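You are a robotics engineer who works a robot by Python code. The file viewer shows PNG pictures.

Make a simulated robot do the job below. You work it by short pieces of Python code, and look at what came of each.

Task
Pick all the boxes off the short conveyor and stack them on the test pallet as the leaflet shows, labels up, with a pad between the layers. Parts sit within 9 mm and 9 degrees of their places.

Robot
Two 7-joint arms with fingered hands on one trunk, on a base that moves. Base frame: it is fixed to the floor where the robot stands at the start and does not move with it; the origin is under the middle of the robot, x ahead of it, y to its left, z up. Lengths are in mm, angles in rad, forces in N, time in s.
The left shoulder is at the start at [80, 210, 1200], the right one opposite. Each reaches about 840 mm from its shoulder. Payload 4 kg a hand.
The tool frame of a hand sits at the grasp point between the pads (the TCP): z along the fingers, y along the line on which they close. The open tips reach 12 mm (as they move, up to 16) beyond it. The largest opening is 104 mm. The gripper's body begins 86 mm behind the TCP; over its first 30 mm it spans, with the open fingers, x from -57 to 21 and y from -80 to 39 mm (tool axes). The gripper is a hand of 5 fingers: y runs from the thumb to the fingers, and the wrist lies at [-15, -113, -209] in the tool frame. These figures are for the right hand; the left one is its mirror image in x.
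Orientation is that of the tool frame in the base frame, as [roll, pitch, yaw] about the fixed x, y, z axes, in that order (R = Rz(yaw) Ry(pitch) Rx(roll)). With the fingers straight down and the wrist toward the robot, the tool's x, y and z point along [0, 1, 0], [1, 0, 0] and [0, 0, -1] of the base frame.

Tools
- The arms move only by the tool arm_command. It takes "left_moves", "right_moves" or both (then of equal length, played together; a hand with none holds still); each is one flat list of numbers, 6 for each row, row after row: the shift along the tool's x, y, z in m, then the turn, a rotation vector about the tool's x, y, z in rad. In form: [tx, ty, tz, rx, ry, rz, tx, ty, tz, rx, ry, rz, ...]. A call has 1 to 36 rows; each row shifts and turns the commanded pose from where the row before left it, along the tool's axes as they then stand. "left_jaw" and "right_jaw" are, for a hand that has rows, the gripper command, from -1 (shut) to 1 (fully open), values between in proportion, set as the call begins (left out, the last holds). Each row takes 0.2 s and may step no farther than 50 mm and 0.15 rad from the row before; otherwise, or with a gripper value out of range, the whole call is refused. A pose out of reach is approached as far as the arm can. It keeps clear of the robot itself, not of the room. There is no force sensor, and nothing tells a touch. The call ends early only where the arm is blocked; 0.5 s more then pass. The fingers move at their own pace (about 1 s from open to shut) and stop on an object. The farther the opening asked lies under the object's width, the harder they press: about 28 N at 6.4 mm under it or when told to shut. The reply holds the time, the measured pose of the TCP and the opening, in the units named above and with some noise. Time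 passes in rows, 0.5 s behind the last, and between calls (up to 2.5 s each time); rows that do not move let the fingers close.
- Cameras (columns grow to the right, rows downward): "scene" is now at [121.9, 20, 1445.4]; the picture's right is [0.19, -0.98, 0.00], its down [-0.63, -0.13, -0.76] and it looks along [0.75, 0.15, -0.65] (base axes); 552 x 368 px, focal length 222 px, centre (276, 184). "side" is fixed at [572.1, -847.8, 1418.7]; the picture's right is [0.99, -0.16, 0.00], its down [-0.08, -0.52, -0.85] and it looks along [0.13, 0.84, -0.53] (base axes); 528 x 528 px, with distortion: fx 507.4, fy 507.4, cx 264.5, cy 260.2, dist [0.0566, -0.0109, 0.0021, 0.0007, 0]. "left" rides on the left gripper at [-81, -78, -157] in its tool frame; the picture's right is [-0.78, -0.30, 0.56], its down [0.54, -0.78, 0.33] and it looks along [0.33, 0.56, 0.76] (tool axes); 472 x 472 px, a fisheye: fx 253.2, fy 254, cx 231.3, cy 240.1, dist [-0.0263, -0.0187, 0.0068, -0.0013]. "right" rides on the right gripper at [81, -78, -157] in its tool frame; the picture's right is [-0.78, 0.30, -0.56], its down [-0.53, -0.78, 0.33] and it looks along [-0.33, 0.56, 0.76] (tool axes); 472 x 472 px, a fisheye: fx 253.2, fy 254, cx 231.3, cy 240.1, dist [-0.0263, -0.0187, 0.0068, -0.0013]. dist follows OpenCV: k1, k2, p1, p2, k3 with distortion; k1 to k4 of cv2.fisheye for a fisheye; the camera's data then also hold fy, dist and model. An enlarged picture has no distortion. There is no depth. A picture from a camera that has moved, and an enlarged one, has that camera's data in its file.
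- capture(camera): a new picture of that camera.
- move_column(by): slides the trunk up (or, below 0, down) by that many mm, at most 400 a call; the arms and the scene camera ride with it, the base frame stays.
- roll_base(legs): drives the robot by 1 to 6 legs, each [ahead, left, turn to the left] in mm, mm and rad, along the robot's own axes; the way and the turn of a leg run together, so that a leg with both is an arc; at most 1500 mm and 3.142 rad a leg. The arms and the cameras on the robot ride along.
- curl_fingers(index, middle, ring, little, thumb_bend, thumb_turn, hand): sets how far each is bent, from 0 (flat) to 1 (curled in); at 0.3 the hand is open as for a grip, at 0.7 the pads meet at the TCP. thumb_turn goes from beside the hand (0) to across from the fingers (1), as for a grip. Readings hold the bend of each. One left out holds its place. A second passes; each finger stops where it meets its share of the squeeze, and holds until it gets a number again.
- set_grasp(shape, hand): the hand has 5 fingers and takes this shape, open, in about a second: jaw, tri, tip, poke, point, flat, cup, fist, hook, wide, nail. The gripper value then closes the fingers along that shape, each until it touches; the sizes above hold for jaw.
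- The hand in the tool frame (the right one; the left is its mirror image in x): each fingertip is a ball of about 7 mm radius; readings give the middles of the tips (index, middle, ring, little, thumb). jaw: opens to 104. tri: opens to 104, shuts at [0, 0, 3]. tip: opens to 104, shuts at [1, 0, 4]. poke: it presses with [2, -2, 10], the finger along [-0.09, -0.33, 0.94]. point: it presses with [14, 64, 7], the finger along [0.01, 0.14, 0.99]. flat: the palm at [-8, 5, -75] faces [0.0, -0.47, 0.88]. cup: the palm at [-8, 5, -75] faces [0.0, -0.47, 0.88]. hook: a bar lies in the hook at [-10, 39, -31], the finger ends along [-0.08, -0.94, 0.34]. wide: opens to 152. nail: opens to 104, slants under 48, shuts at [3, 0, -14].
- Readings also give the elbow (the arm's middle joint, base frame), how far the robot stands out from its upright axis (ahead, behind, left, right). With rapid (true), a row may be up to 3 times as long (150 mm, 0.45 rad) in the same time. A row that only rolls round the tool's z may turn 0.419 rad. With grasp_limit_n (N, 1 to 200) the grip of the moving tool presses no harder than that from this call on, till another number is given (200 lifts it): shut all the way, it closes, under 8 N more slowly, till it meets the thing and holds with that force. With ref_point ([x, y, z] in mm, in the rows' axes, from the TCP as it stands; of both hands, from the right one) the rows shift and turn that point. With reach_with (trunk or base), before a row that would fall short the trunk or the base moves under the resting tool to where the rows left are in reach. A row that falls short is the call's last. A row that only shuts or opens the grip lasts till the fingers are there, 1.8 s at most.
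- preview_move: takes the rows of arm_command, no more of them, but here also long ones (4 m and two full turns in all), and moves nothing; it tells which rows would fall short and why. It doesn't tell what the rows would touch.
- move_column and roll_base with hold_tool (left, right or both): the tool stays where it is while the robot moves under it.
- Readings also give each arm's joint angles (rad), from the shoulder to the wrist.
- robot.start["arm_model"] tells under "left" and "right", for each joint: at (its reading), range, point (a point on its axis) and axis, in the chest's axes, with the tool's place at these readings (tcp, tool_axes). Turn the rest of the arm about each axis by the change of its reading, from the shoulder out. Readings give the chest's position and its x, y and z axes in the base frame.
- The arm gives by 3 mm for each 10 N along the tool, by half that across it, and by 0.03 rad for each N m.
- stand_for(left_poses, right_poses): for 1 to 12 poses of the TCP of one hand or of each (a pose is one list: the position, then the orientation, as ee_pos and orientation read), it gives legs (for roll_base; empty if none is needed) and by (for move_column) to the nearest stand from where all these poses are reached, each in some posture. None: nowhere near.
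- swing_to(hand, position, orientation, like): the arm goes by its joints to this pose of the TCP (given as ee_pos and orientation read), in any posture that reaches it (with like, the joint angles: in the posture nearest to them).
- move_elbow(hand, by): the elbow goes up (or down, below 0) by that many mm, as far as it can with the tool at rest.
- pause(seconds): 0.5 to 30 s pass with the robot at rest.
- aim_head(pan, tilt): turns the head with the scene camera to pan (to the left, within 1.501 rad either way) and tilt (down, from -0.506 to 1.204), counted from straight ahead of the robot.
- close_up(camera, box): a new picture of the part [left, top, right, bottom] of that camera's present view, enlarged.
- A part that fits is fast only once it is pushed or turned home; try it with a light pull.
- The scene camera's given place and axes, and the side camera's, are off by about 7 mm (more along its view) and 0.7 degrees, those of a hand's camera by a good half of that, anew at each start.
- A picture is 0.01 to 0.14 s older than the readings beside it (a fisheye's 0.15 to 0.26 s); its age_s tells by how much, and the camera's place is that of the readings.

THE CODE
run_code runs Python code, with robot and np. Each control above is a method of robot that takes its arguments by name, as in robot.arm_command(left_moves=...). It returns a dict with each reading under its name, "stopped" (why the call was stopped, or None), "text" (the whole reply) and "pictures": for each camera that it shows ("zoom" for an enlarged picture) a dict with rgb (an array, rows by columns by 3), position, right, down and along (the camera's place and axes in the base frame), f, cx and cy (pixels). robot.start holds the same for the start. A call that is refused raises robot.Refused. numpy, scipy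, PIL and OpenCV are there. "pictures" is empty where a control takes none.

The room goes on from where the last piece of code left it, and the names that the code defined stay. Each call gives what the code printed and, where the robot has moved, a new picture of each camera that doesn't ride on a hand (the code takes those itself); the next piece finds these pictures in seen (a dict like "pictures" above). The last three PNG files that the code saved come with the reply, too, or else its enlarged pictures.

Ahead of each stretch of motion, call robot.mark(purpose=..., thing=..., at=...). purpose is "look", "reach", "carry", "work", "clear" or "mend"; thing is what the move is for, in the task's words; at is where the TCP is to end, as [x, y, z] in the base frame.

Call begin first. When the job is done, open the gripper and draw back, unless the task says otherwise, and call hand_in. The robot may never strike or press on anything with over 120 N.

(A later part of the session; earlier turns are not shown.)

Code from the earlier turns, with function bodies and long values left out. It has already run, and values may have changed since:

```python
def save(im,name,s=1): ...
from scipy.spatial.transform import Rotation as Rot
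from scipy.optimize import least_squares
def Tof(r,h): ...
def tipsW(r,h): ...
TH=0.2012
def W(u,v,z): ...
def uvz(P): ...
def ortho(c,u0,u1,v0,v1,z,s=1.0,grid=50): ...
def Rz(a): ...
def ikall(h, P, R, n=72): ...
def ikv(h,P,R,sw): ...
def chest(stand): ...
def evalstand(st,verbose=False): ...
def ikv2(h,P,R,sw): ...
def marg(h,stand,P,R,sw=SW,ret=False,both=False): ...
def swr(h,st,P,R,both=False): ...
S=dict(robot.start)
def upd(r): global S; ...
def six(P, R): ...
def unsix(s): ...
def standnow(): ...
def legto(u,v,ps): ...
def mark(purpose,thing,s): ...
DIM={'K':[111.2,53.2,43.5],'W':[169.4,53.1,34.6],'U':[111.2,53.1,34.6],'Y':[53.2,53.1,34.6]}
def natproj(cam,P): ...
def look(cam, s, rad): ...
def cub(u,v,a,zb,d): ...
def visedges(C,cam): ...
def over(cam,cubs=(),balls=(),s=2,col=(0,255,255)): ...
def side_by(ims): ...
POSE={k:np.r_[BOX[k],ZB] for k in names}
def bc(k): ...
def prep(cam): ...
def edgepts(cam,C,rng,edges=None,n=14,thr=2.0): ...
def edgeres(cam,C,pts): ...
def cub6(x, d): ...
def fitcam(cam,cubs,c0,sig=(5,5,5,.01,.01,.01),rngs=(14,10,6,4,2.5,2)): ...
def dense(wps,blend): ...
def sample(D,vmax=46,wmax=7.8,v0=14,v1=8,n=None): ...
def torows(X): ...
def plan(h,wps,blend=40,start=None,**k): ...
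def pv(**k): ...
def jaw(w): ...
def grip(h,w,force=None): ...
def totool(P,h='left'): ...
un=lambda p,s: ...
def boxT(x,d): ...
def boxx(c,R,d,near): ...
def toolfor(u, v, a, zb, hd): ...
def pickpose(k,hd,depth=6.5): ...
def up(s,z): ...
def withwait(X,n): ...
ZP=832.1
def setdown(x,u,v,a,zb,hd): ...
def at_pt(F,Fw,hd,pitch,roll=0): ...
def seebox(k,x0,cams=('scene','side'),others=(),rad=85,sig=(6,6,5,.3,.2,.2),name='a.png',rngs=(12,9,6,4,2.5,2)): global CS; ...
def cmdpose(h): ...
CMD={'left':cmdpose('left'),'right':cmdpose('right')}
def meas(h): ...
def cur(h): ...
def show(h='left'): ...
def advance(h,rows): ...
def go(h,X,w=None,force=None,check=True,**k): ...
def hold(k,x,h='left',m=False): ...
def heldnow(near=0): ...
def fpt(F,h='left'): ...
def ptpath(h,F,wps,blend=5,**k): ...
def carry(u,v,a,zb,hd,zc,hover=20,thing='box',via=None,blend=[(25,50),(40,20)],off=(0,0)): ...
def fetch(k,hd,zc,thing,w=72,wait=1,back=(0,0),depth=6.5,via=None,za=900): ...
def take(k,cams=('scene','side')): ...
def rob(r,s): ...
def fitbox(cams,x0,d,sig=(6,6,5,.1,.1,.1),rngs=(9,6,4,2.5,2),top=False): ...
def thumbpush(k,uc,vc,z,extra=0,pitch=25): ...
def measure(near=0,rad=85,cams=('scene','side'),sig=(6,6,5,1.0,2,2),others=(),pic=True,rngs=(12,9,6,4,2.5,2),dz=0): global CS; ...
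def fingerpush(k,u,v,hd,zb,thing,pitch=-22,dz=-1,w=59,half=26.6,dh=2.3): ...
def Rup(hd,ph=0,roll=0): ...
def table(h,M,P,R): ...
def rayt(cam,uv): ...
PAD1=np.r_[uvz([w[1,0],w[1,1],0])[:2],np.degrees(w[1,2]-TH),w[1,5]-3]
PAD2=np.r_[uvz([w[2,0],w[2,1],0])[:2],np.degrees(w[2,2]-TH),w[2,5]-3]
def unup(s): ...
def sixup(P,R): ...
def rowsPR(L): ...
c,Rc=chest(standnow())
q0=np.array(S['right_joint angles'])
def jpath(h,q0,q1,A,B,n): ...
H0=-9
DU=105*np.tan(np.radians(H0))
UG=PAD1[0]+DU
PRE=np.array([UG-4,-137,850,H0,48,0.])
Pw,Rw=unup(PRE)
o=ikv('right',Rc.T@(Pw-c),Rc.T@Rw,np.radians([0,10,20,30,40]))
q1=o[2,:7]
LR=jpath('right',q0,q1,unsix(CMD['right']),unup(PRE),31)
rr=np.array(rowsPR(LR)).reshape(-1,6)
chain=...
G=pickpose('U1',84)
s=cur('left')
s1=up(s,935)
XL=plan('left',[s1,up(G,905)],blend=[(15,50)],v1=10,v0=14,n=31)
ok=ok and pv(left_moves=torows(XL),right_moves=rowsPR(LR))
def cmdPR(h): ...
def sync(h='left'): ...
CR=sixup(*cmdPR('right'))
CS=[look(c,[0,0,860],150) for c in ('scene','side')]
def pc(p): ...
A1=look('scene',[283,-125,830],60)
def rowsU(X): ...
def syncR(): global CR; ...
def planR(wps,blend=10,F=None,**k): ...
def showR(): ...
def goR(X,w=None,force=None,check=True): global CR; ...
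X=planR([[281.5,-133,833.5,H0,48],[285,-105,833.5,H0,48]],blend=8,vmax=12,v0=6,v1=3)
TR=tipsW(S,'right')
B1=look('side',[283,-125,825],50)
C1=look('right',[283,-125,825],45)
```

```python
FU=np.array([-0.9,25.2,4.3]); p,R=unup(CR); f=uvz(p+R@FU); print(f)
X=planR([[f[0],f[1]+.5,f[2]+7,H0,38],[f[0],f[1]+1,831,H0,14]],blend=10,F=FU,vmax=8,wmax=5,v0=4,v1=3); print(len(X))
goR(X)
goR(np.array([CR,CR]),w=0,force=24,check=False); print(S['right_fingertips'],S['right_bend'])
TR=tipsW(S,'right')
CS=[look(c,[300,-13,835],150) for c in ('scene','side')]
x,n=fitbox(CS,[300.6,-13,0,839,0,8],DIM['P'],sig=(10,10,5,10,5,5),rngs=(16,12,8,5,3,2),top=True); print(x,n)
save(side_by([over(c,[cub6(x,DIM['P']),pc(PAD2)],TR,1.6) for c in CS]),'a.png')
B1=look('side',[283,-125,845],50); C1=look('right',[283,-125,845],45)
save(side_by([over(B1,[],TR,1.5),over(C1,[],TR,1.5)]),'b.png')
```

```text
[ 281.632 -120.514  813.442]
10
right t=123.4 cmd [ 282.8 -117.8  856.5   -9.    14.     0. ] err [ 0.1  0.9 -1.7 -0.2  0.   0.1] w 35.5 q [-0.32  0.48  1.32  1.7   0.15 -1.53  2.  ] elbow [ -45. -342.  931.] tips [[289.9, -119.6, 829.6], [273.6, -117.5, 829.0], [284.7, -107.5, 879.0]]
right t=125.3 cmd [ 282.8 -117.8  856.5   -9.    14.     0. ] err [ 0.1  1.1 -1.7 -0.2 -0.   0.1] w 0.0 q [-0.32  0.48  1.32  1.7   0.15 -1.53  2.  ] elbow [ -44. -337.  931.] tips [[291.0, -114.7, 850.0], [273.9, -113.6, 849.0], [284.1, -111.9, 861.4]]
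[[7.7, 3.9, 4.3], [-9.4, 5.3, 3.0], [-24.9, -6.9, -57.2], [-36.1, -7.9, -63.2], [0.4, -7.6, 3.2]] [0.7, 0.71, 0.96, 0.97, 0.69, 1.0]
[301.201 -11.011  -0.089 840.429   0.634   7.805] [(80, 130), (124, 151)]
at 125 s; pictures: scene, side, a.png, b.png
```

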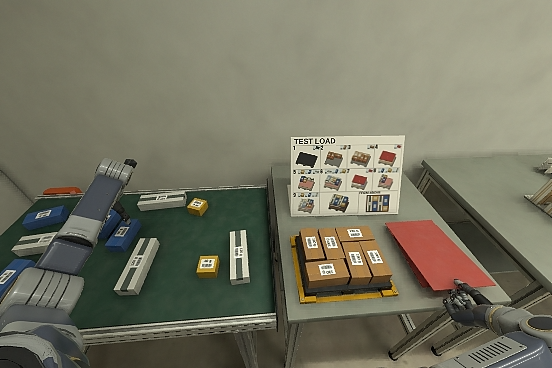

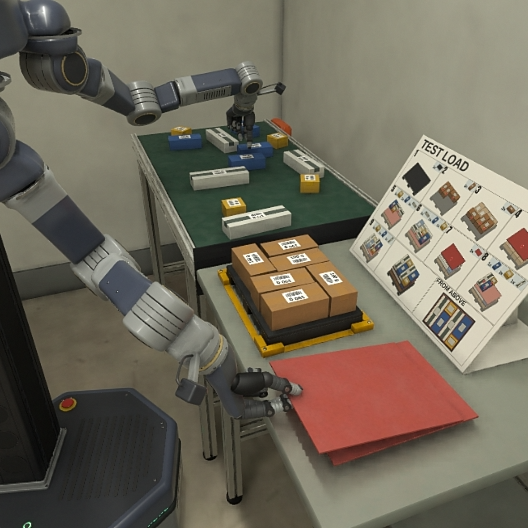

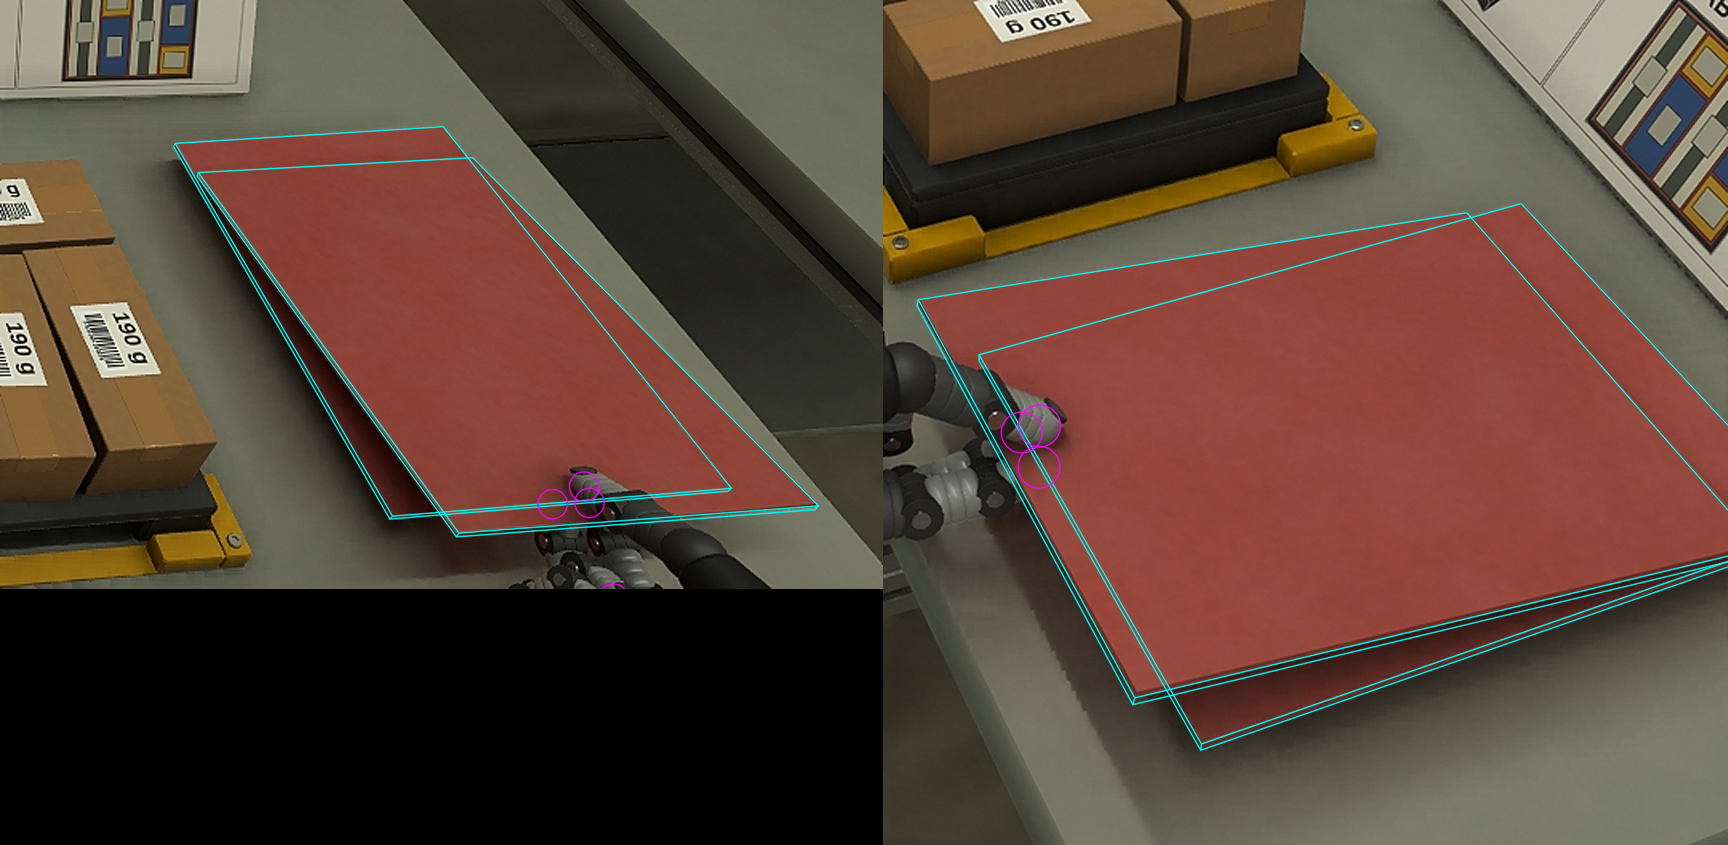

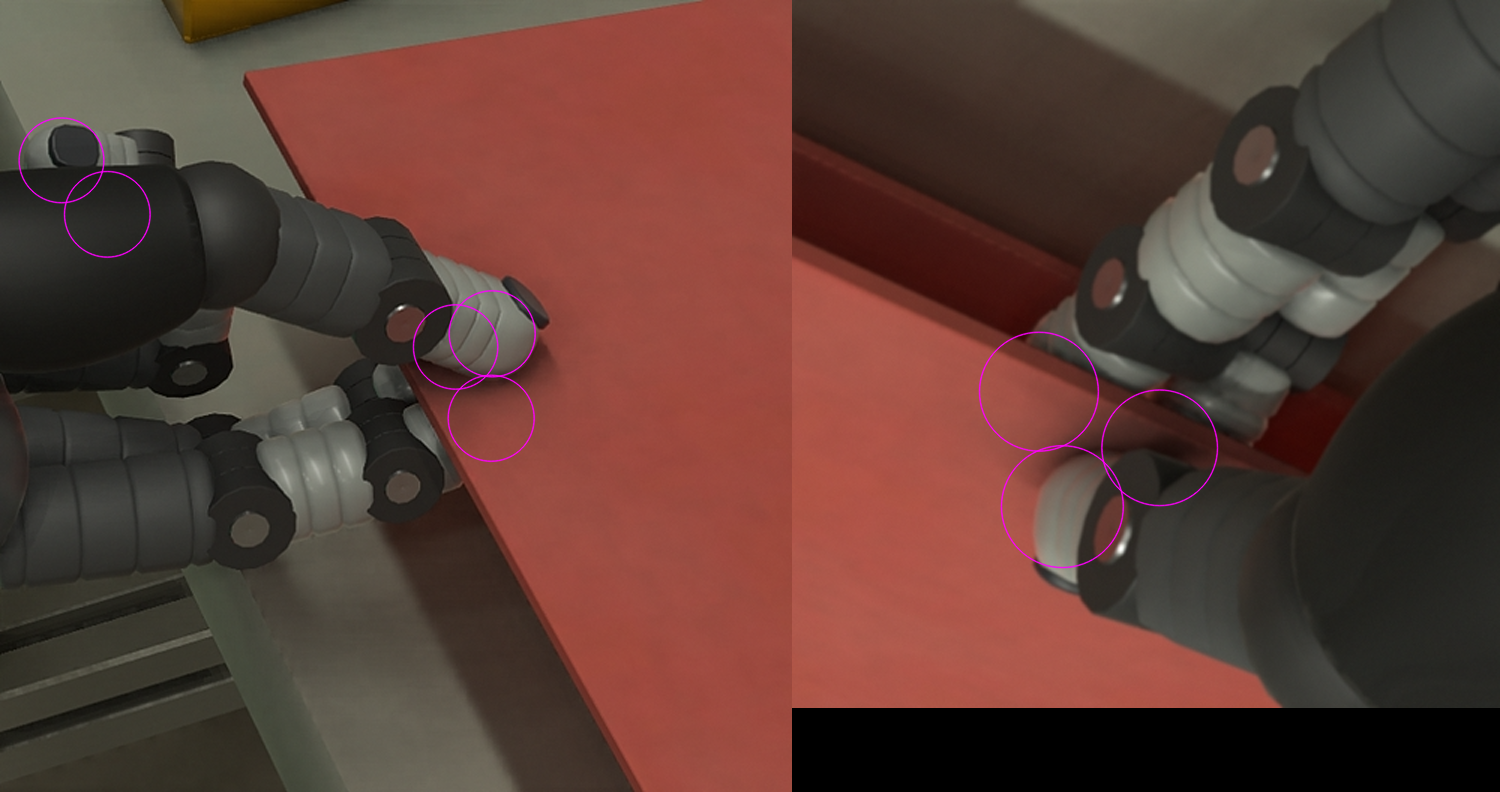

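```python
syncR()
X=planR([[283,-119,868,H0,2],[283,-119,900,H0+2,-3]],blend=12,vmax=12,wmax=4,v0=5,v1=4); print(len(X))
ch=[unup(s) for s in X]+[unup(s) for s in ([260,-115,950,H0+20,-3,0],[220,-80,950,H0+45,-3,0],[130,DU,950,H0+90,-3,0],[130,DU,878,H0+90,0,0],[155,DU,878,H0+86,0,0])]
print(pv(right_moves=rowsPR(ch)))
mark('carry','pad',[130,DU,878]); goR(X)
TR=tipsW(S,'right')
CS=[look(c,[295,-13,880],165) for c in ('scene','side')]
save(side_by([over(c,[pc(PAD2)],TR,1.6) for c in CS]),'a.png')
```

```text
9
True
right t=127.4 cmd [ 283. -119.  900.   -7.   -3.    0.] err [ 0.4  0.5 -1.3 -0.1  0.   0. ] w 0.0 q [-0.36  0.42  1.47  1.74  0.52 -1.5   1.87] elbow [ -49. -354.  926.] tips [[291.0, -115.2, 893.4], [273.5, -114.5, 894.7], [283.5, -116.5, 906.0]]
at 127 s; pictures: scene, side, a.png
```

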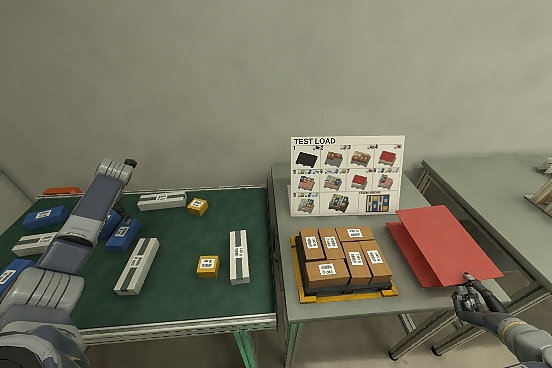

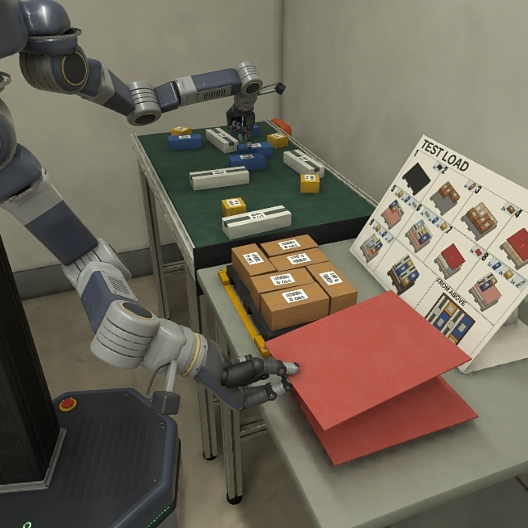

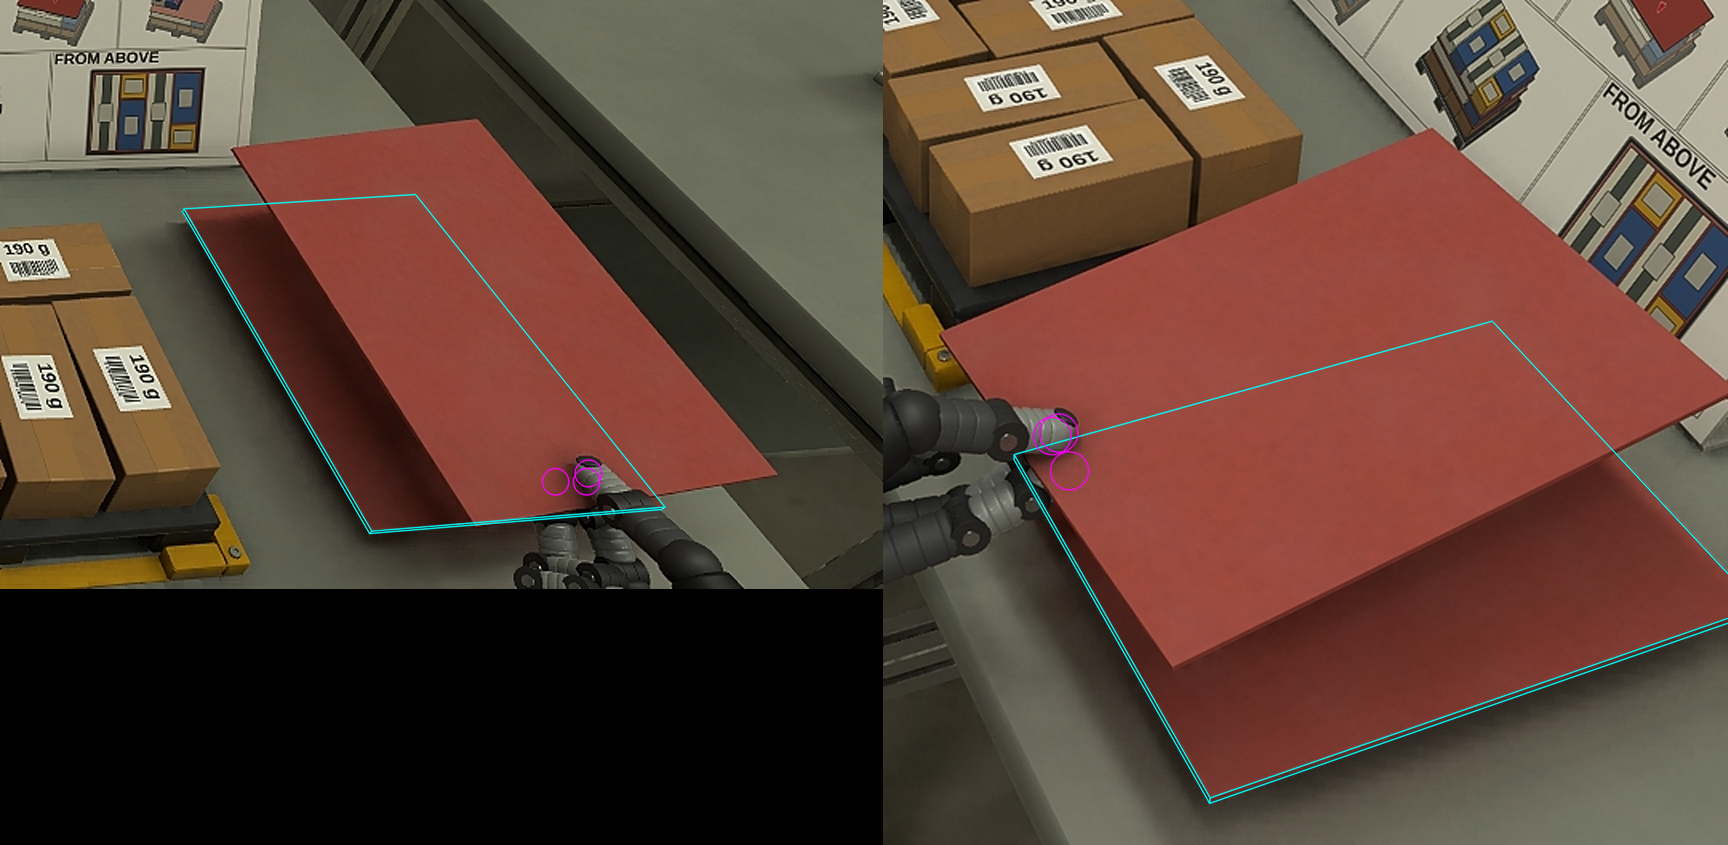

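```python
ob=[(0,0,(232,149)),(0,1,(477,119)),(0,2,(778,474)),(0,3,(476,524)),(1,3,(941-883,333)),(1,0,(1431-883,128)),(1,2,(1173-883,664))]
f=lambda y:np.concatenate([CS[c].proj(cub6(y,DIM['P'])[i])-un(p,1.6) for c,i,p in ob])
y=least_squares(f,[300,-13,0,900,0,0]).x; print(y,f(y).round(1))
x,n=fitbox(CS,y,DIM['P'],sig=(10,10,5,10,5,5),rngs=(4,3,2),top=True); print(x,n)
def holdP(x):
    global PC_,PR_
    c,R=boxT(x,DIM['P']); p,Rt=unup(CR); PC_=Rt.T@(c-p); PR_=Rt.T@R; print('in hand',PC_.round(1),np.degrees(Rot.from_matrix(Rup(0).T.T@PR_@Rz(TH).T).as_rotvec()).round(1))
def toolforP(u,v,a,zb,tw=0):
    c,R=boxT([u,v,a,zb,0,tw],DIM['P']); Rt=R@PR_.T; return sixup(c-Rt@PC_,Rt)
def padnow(near):
    p,Rt=unup(CR); return boxx(p+Rt@PC_,Rt@PR_,DIM['P'],near)
holdP(x)
ZL1=ZP+43.5
T=toolforP(24,0.5,90,ZL1+25); print(T)
wp=[toolforP(270,-18,8,935),toolforP(60,0,78,935),T]; print(np.round(wp,1))
X=planR(wp,blend=[50,40],vmax=30,wmax=5.5,v0=10,v1=6); print(len(X))
for s in X[::3]:
    p,Rt=unup(s); C=uvz(cub6(boxx(p+Rt@PC_,Rt@PR_,DIM['P'],45),DIM['P'])); print(s.round(0),C.min(0).round(0),C.max(0).round(0))
Tf=toolforP(24,0.5,90,ZL1)
print(pv(right_moves=rowsU(np.vstack([X,Tf,Tf+[25,0,0,-3,0,0]]))))
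```

```text
[290.589 -11.698   4.591 910.965   0.449  -6.472] [-0.2 -0.5 -0.1 -0.1  0.1 -0.7 -0.3  0.9 -0.9 -0.4  0.6  0.3  0.2  0.4]
[290.577 -12.104   4.527 911.028   0.694  -6.744] [(122, 129), (147, 150)]
in hand [ -5.5  -6.9 107.5] [ 2.4 -3.3 11.5]
[130.714 -15.413 901.91   78.465   3.47   -2.027]
[[ 269.1 -125.9  936.3   -3.5    3.5   -2. ]
 [ 161.1  -37.8  936.3   66.5    3.5   -2. ]
 [ 130.7  -15.4  901.9   78.5    3.5   -2. ]]
21
[ 283. -119.  900.   -7.   -3.    0.] [ 193. -136.  896.] [388. 112. 929.]
[ 263. -120.  933.    1.    3.   -2.] [ 145. -146.  932.] [368. 122. 937.]
[ 239. -101.  936.   16.    3.   -2.] [  69. -145.  935.] [337. 147. 938.]
[214. -81. 936.  32.   3.  -2.] [   7. -140.  935.] [298. 154. 938.]
[190. -62. 936.  48.   3.  -2.] [ -40. -130.  935.] [254. 144. 938.]
[166. -42. 935.  63.   3.  -2.] [ -70. -115.  934.] [204. 119. 937.]
[139. -21. 911.  75.   3.  -2.] [-90. -95. 910.] [156.  96. 913.]
True
at 127 s; pictures: scene, side
```

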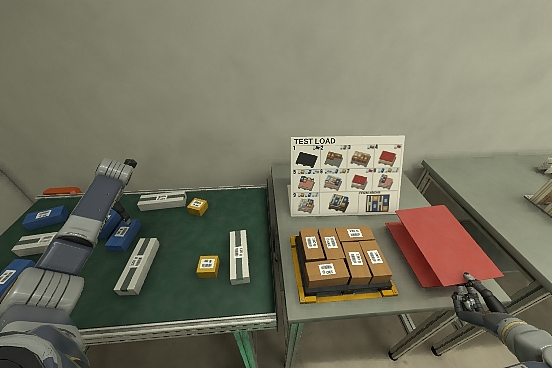

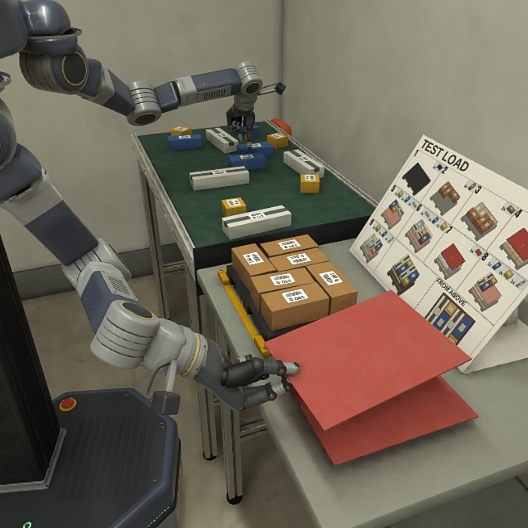

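```python
syncR(); X=planR(wp,blend=[50,40],vmax=30,wmax=5.5,v0=10,v1=6)
mark('carry','pad',Tf); goR(X)
def seepad(x0,sig=(10,10,5,10,5,5),rngs=(16,12,8,5,3,2),others=(),name='a.png'):
    global CS
    CS=[look(c,[x0[0],x0[1],x0[3]],165) for c in ('scene','side')]
    x,n=fitbox(CS,x0,DIM['P'],sig=sig,rngs=rngs,top=True); print('pred',np.round(x0,1),'fit',x.round(1),n)
    save(side_by([over(c,[cub6(x,DIM['P'])]+[bc(k) for k in others],tipsW(S,'right')[[0,1,4]],1.6) for c in CS]),name); return x
x=seepad(padnow(90))
```

```text
right t=131.9 cmd [130.7 -15.4 901.9  78.5   3.5  -2. ] err [-0.3 -0.2 -0.4 -0.   0.   0.3] w 0.0 q [ 0.42  0.91  0.02  0.69  0.8  -1.96  1.22] elbow [ 126. -303. 1000.] tips [[128.8, -4.6, 899.8], [125.1, -23.9, 896.1], [126.8, -16.2, 909.1]]
pred [ 24.    0.5  90.  900.6   0.    0. ] fit [ 22.3   4.5  87.  901.4  -8.4   2.4] [(114, 123), (53, 69)]
at 132 s; pictures: scene, side, a.png
```

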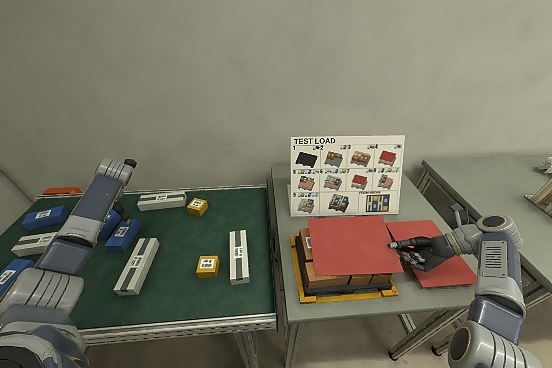

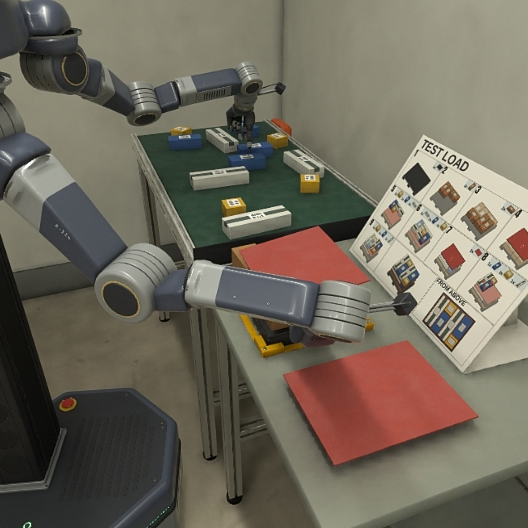

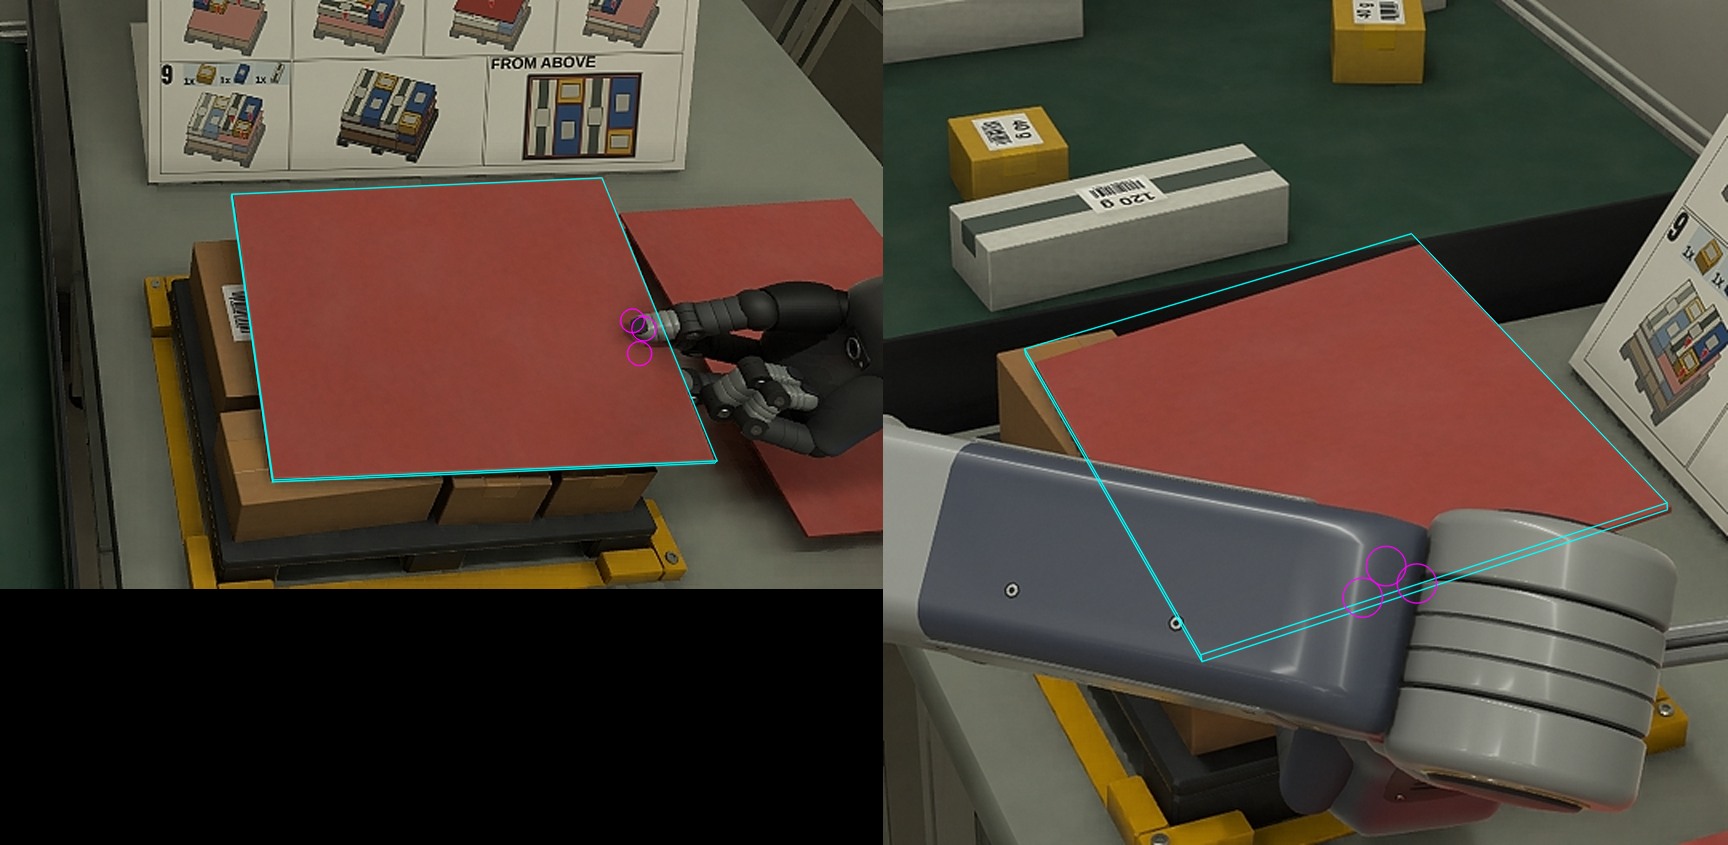

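```python
print(S['right_fingertips'],S['right_bend'])
# yaw 90: corner 0 = (-u,-v) near left, 1 = far left, 2 = far right, 3 = near right
ob=[(0,1,(232,195)),(0,2,(602,178)),(0,3,(717,461)),(0,0,(273,481)),(1,1,(1420-883,246)),(1,0,(1035-883,361)),(1,2,(1671-883,511))]
f=lambda y:np.concatenate([CS[c].proj(cub6(y,DIM['P'])[i])-un(p,1.6) for c,i,p in ob])
y=least_squares(f,x).x; print(y,f(y).round(1))
x=seepad(y,rngs=(4,3,2)); print(uvz(cub6(x,DIM['P']))[4:])
holdP(x); print(toolforP(23,0.5,90,ZL1))
```

```text
[[10.4, 1.8, 3.9], [-9.4, 4.9, 3.9], [-24.8, -3.6, -65.8], [-36.9, -6.0, -71.6], [-1.1, -7.8, 2.9]] [0.71, 0.71, 1.0, 1.0, 0.69, 1.0]
[ 24.128   6.703  86.596 897.048  -8.533   3.241] [ 1.   0.5  0.7  0.2 -1.  -0.2 -0.3 -1.2 -0.3  0.2 -1.2  0.3  0.6 -0.2]
pred [ 24.1   6.7  86.6 897.   -8.5   3.2] fit [ 23.6   6.7  86.5 897.8  -9.2   3.4] [(122, 125), (90, 98)]
[[-98.806 -72.935 876.558]
 [-88.794 102.517 904.849]
 [146.258  86.825 918.989]
 [136.247 -88.627 890.697]]
in hand [  0.4  -4.  109.3] [-7.3 -2.3  7.7]
[131.293 -14.863 875.692  82.406   1.288   7.515]
at 132 s; pictures: a.png
```

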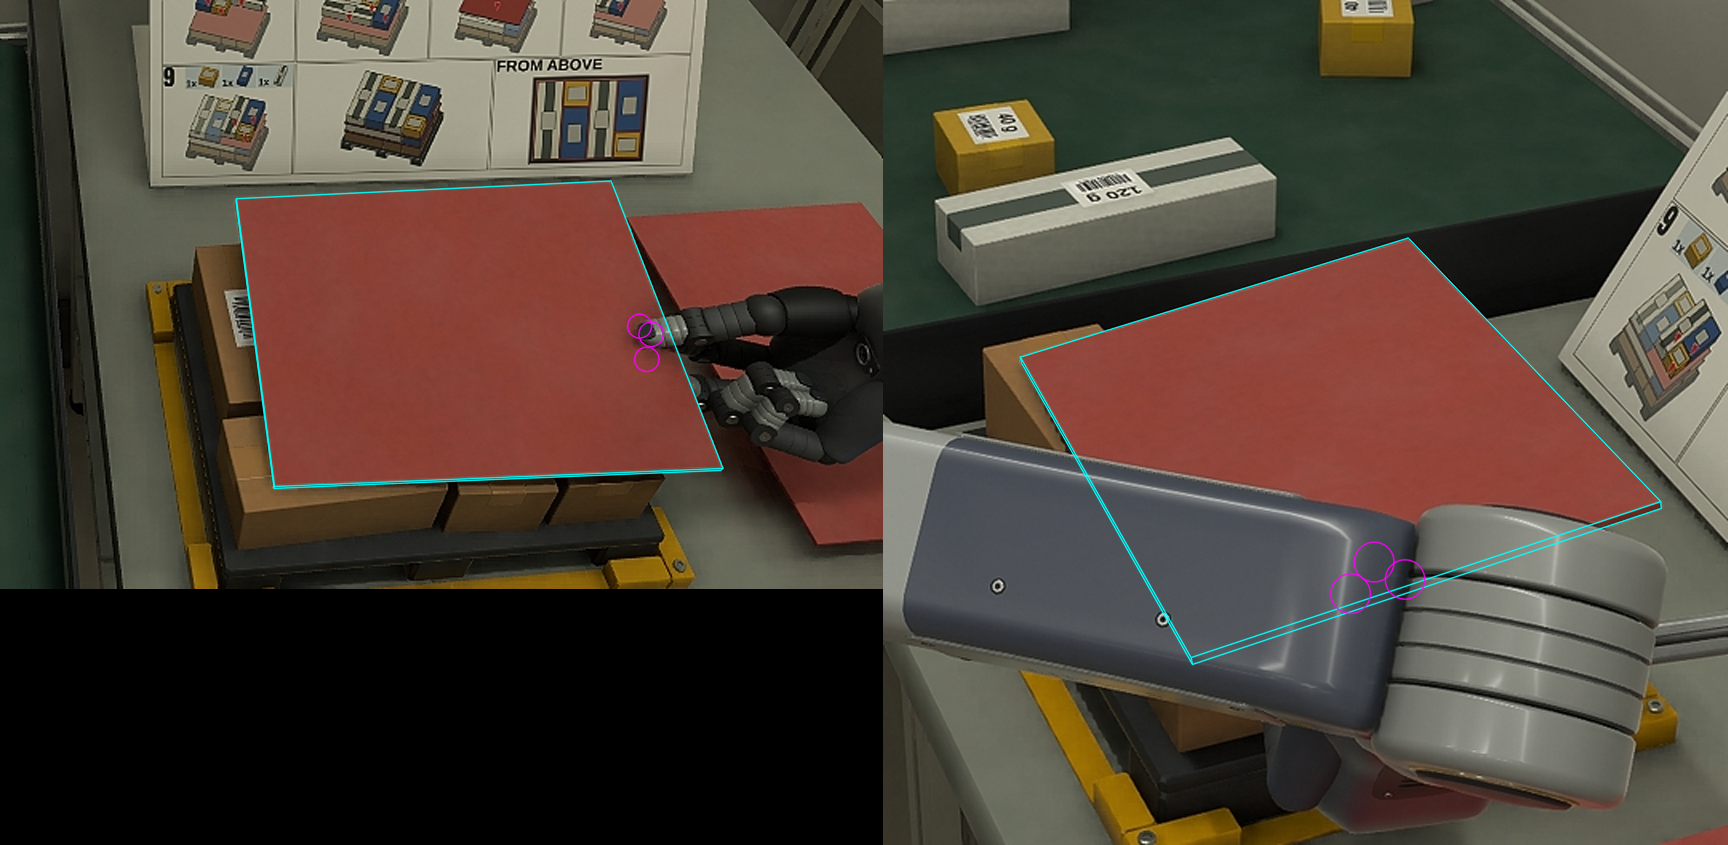

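```python
syncR()
Tf=toolforP(23,0.5,90,ZL1-0.3); Tf[4]=max(Tf[4],2)
X=planR([Tf+[0,0,12,0,0,-1],Tf+[0,0,0,0,0,-2]],blend=8,vmax=9,wmax=3.5,v0=5,v1=3); print(len(X))
goR(X); print(S['right_fingertips'])
x=seepad([23,0.5,90,ZL1,0,0],sig=(10,10,5,3,3,3))
```

```text
resync [-0.11  0.4  -0.48 -0.02  0.06  0.03]
7
right t=133.3 cmd [131.3 -14.9 875.4  82.4   2.    5.5] err [ 1.7  0.1  0.5 -0.2  0.2 -0. ] w 0.0 q [ 0.42  1.07 -0.03  0.31  0.75 -1.91  1.12] elbow [ 145. -278. 1040.] tips [[130.1, -6.8, 873.2], [128.0, -24.0, 871.8], [129.8, -14.7, 883.7]]
[[7.7, 1.8, 4.1], [-9.4, 4.9, 3.9], [-24.8, -3.6, -65.8], [-36.9, -6.0, -71.6], [-1.1, -7.8, 2.9]]
pred [ 23.    0.5  90.  875.6   0.    0. ] fit [ 23.1  -2.4  91.  876.8   0.    0.3] [(107, 120), (79, 89)]
at 133 s; pictures: scene, side, a.png
```

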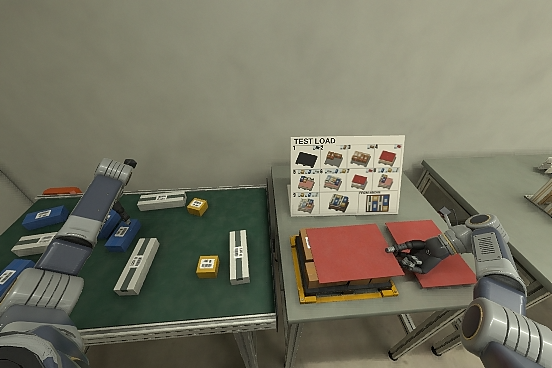

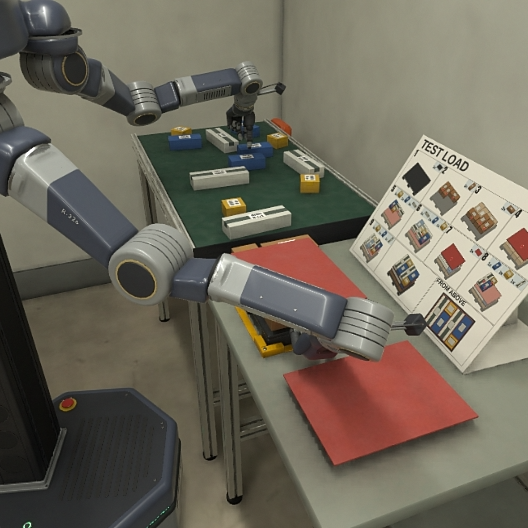

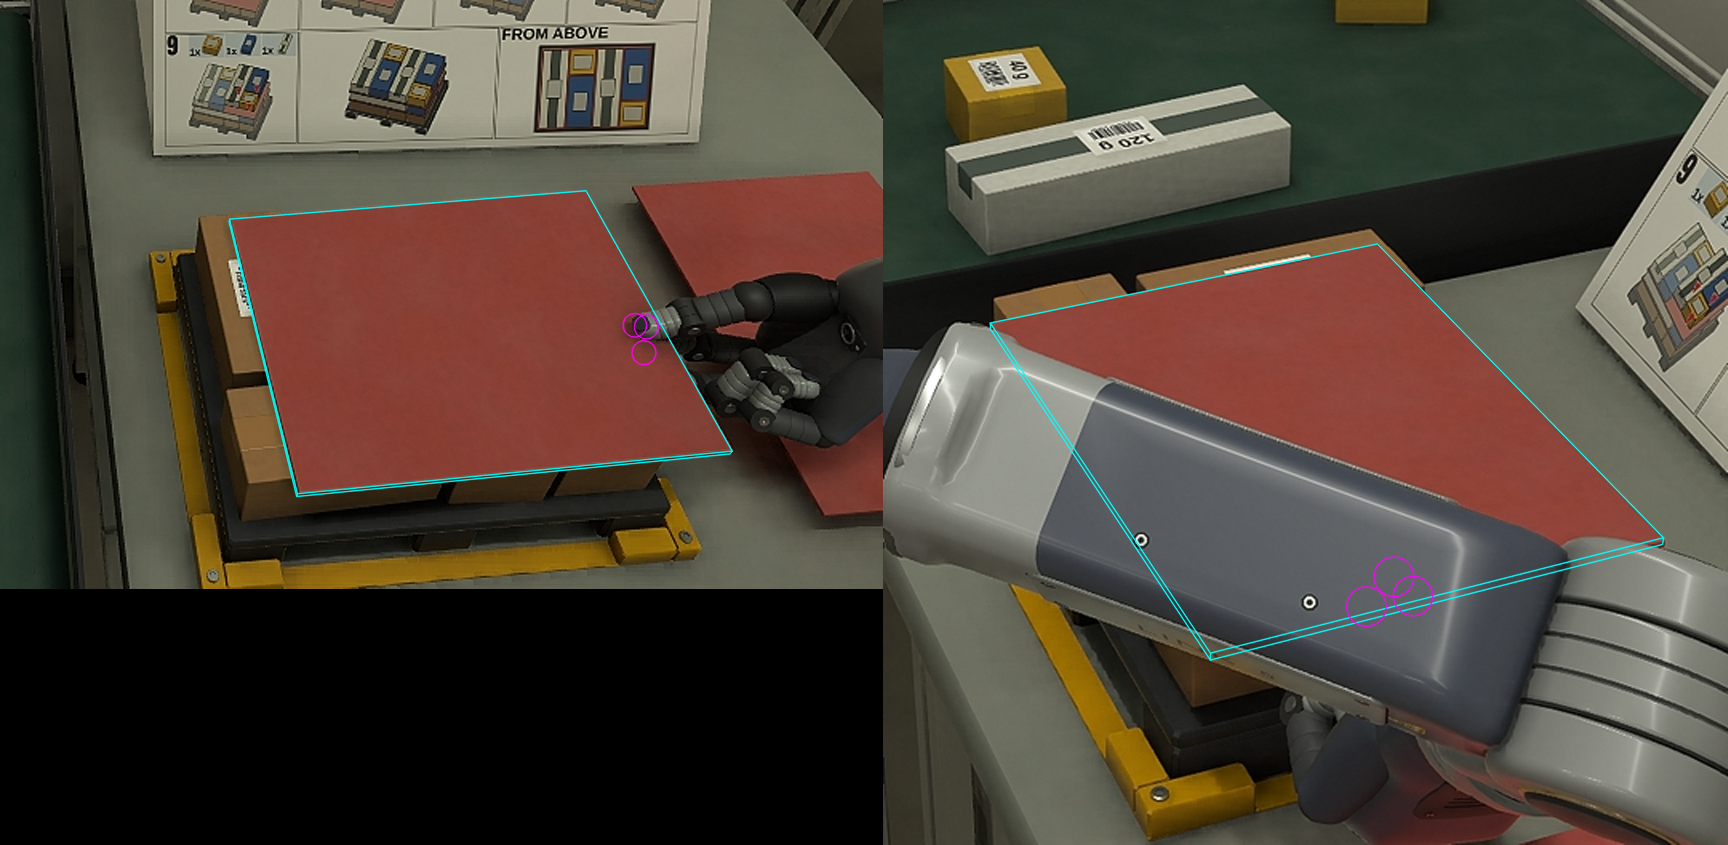

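```python
mark('work','pad',[128,-5,893])
goR(np.array([CR,CR]),w=22,check=False); print(S['right_fingertips'])
x=seepad([23,-2.4,91,ZL1+.5,0,0],sig=(10,10,5,.3,.3,.3),rngs=(6,4,3,2)); PADL=x.copy()
syncR()
FM=np.array(S['right_fingertips'][1]); p,R=unup(CR); f=uvz(p+R@FM); print(f)
ue=x[0]+118
wp=[[ue+12,-16,f[2],70,3,0],[ue+12,-9,878.7,70,3,0],[118+7.3,-7,878.7,72,3,0]]
X=planR(wp,blend=5,F=FM,vmax=11,wmax=5,v0=6,v1=2); print(len(X))
for s in X: p,R=unup(s); print(uvz(p+np.array(S['right_fingertips'])[:2]@R.T).round(0).tolist(),end=' ')
print(pv(right_moves=rowsU(X)))
```

```text
right t=135.3 cmd [131.3 -14.9 875.4  82.4   2.    5.5] err [ 0.2  0.7 -2.  -0.3  0.3  0. ] w 22.5 q [ 0.42  1.06 -0.03  0.32  0.75 -1.91  1.12] elbow [ 143. -277. 1038.] tips [[129.1, -6.3, 854.7], [125.9, -24.4, 856.3], [127.8, -11.5, 892.3]]
[[9.2, 17.7, 4.2], [-9.2, 17.9, 4.9], [-24.6, -6.1, -54.9], [-36.3, -8.2, -61.5], [0.3, -19.2, 3.3]]
pred [ 23.   -2.4  91.  876.1   0.    0. ] fit [ 22.8  -1.9  91.1 876.1  -0.    0.1] [(101, 120), (80, 86)]
[125.587 -25.076 858.298]
11
[[129.0, -7.0, 857.0], [126.0, -25.0, 858.0]] [[135.0, -5.0, 857.0], [131.0, -23.0, 858.0]] [[146.0, -3.0, 858.0], [140.0, -20.0, 858.0]] [[156.0, 0.0, 858.0], [150.0, -17.0, 858.0]] [[160.0, 4.0, 866.0], [153.0, -13.0, 866.0]] [[159.0, 7.0, 876.0], [152.0, -10.0, 876.0]] [[151.0, 9.0, 879.0], [144.0, -8.0, 879.0]] [[143.0, 9.0, 879.0], [137.0, -8.0, 879.0]] [[138.0, 10.0, 879.0], [131.0, -7.0, 879.0]] [[134.0, 10.0, 879.0], [127.0, -7.0, 879.0]] [[132.0, 10.0, 879.0], [125.0, -7.0, 879.0]] True
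at 135 s; pictures: scene, side, a.png
```

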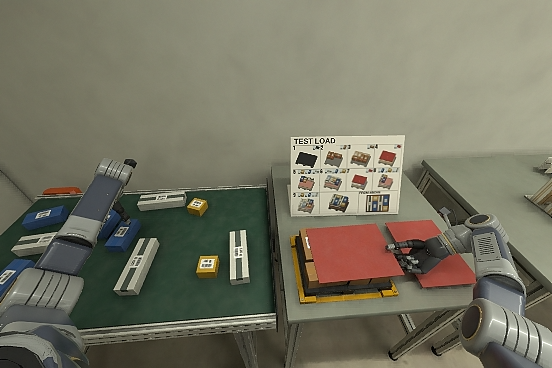

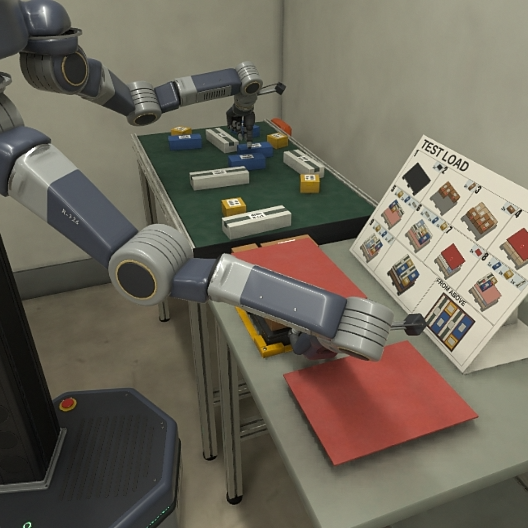

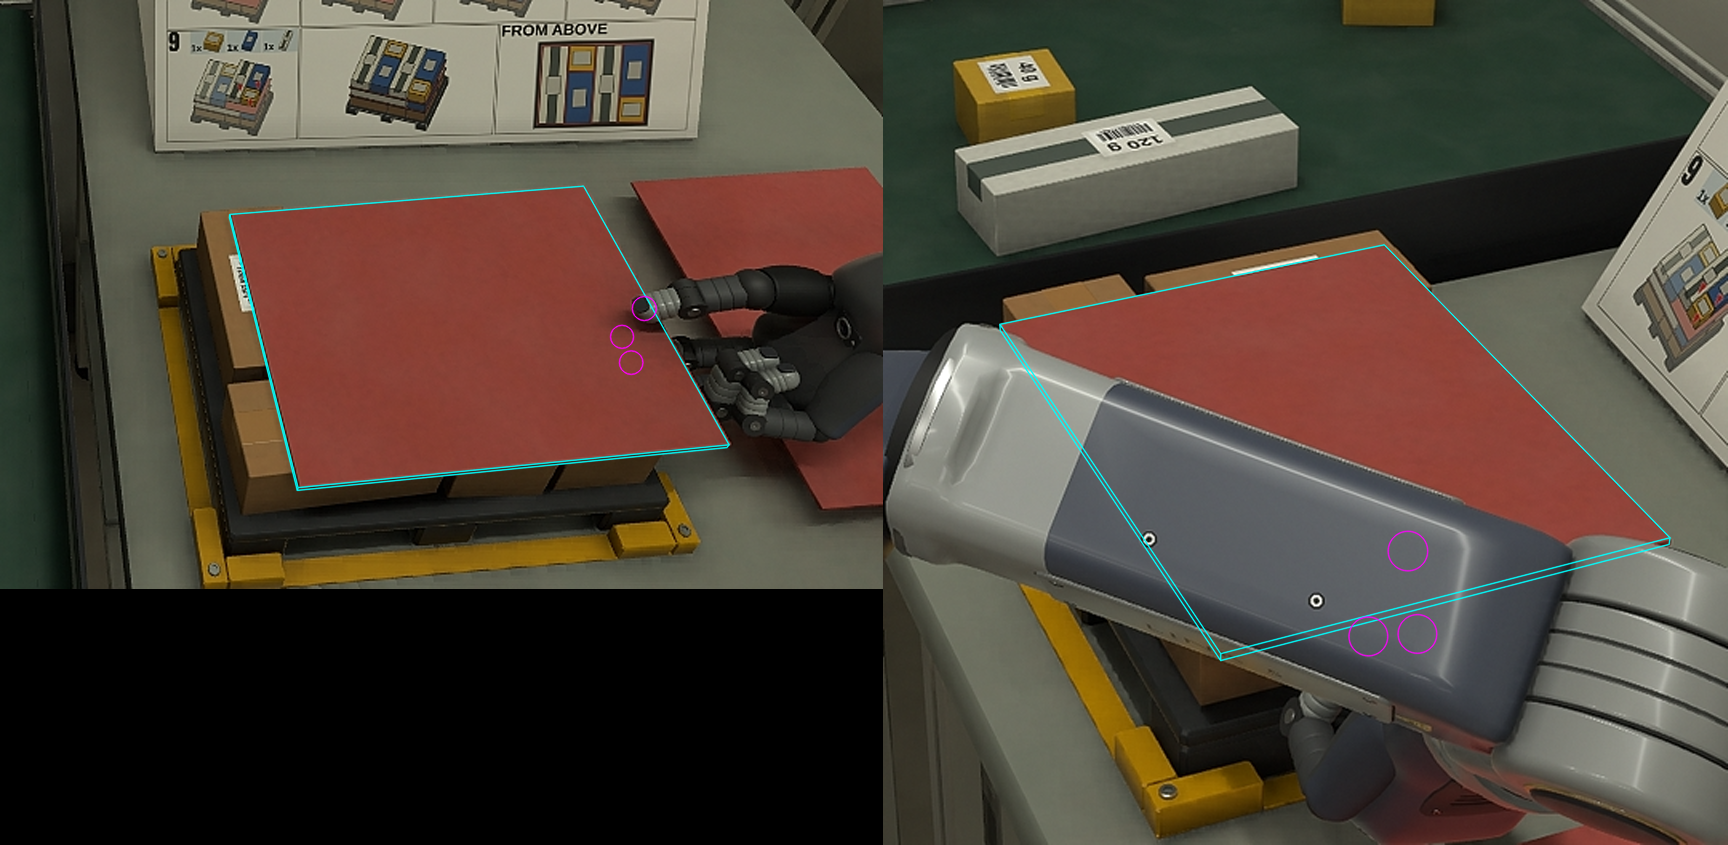

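```python
wp=[[ue+13,-16,f[2],70,3,0],[ue+13,-9,880,70,3,0],[118+7.3,-7,880,72,3,0]]
X=planR(wp,blend=5,F=FM,vmax=11,wmax=5,v0=6,v1=2)
goR(X)
x=seepad([0,-1,90.5,ZL1+.5,0,0],sig=(10,10,5,.3,.3,.3))
```

```text
right t=137.7 cmd [131.9   0.5 898.1  72.    3.    0. ] err [-0.2  0.2  0.1  0.2  0.2  0.2] w 22.5 q [ 0.41  0.89  0.05  0.72  0.79 -1.91  1.32] elbow [ 122. -303.  995.] tips [[131.4, 10.4, 880.3], [127.5, -7.4, 880.1], [127.6, 2.4, 917.2]]
pred [  0.   -1.   90.5 876.1   0.    0. ] fit [  1.4  -0.9  90.3 876.2  -0.   -0.1] [(117, 122), (89, 100)]
at 138 s; pictures: scene, side, a.png
```

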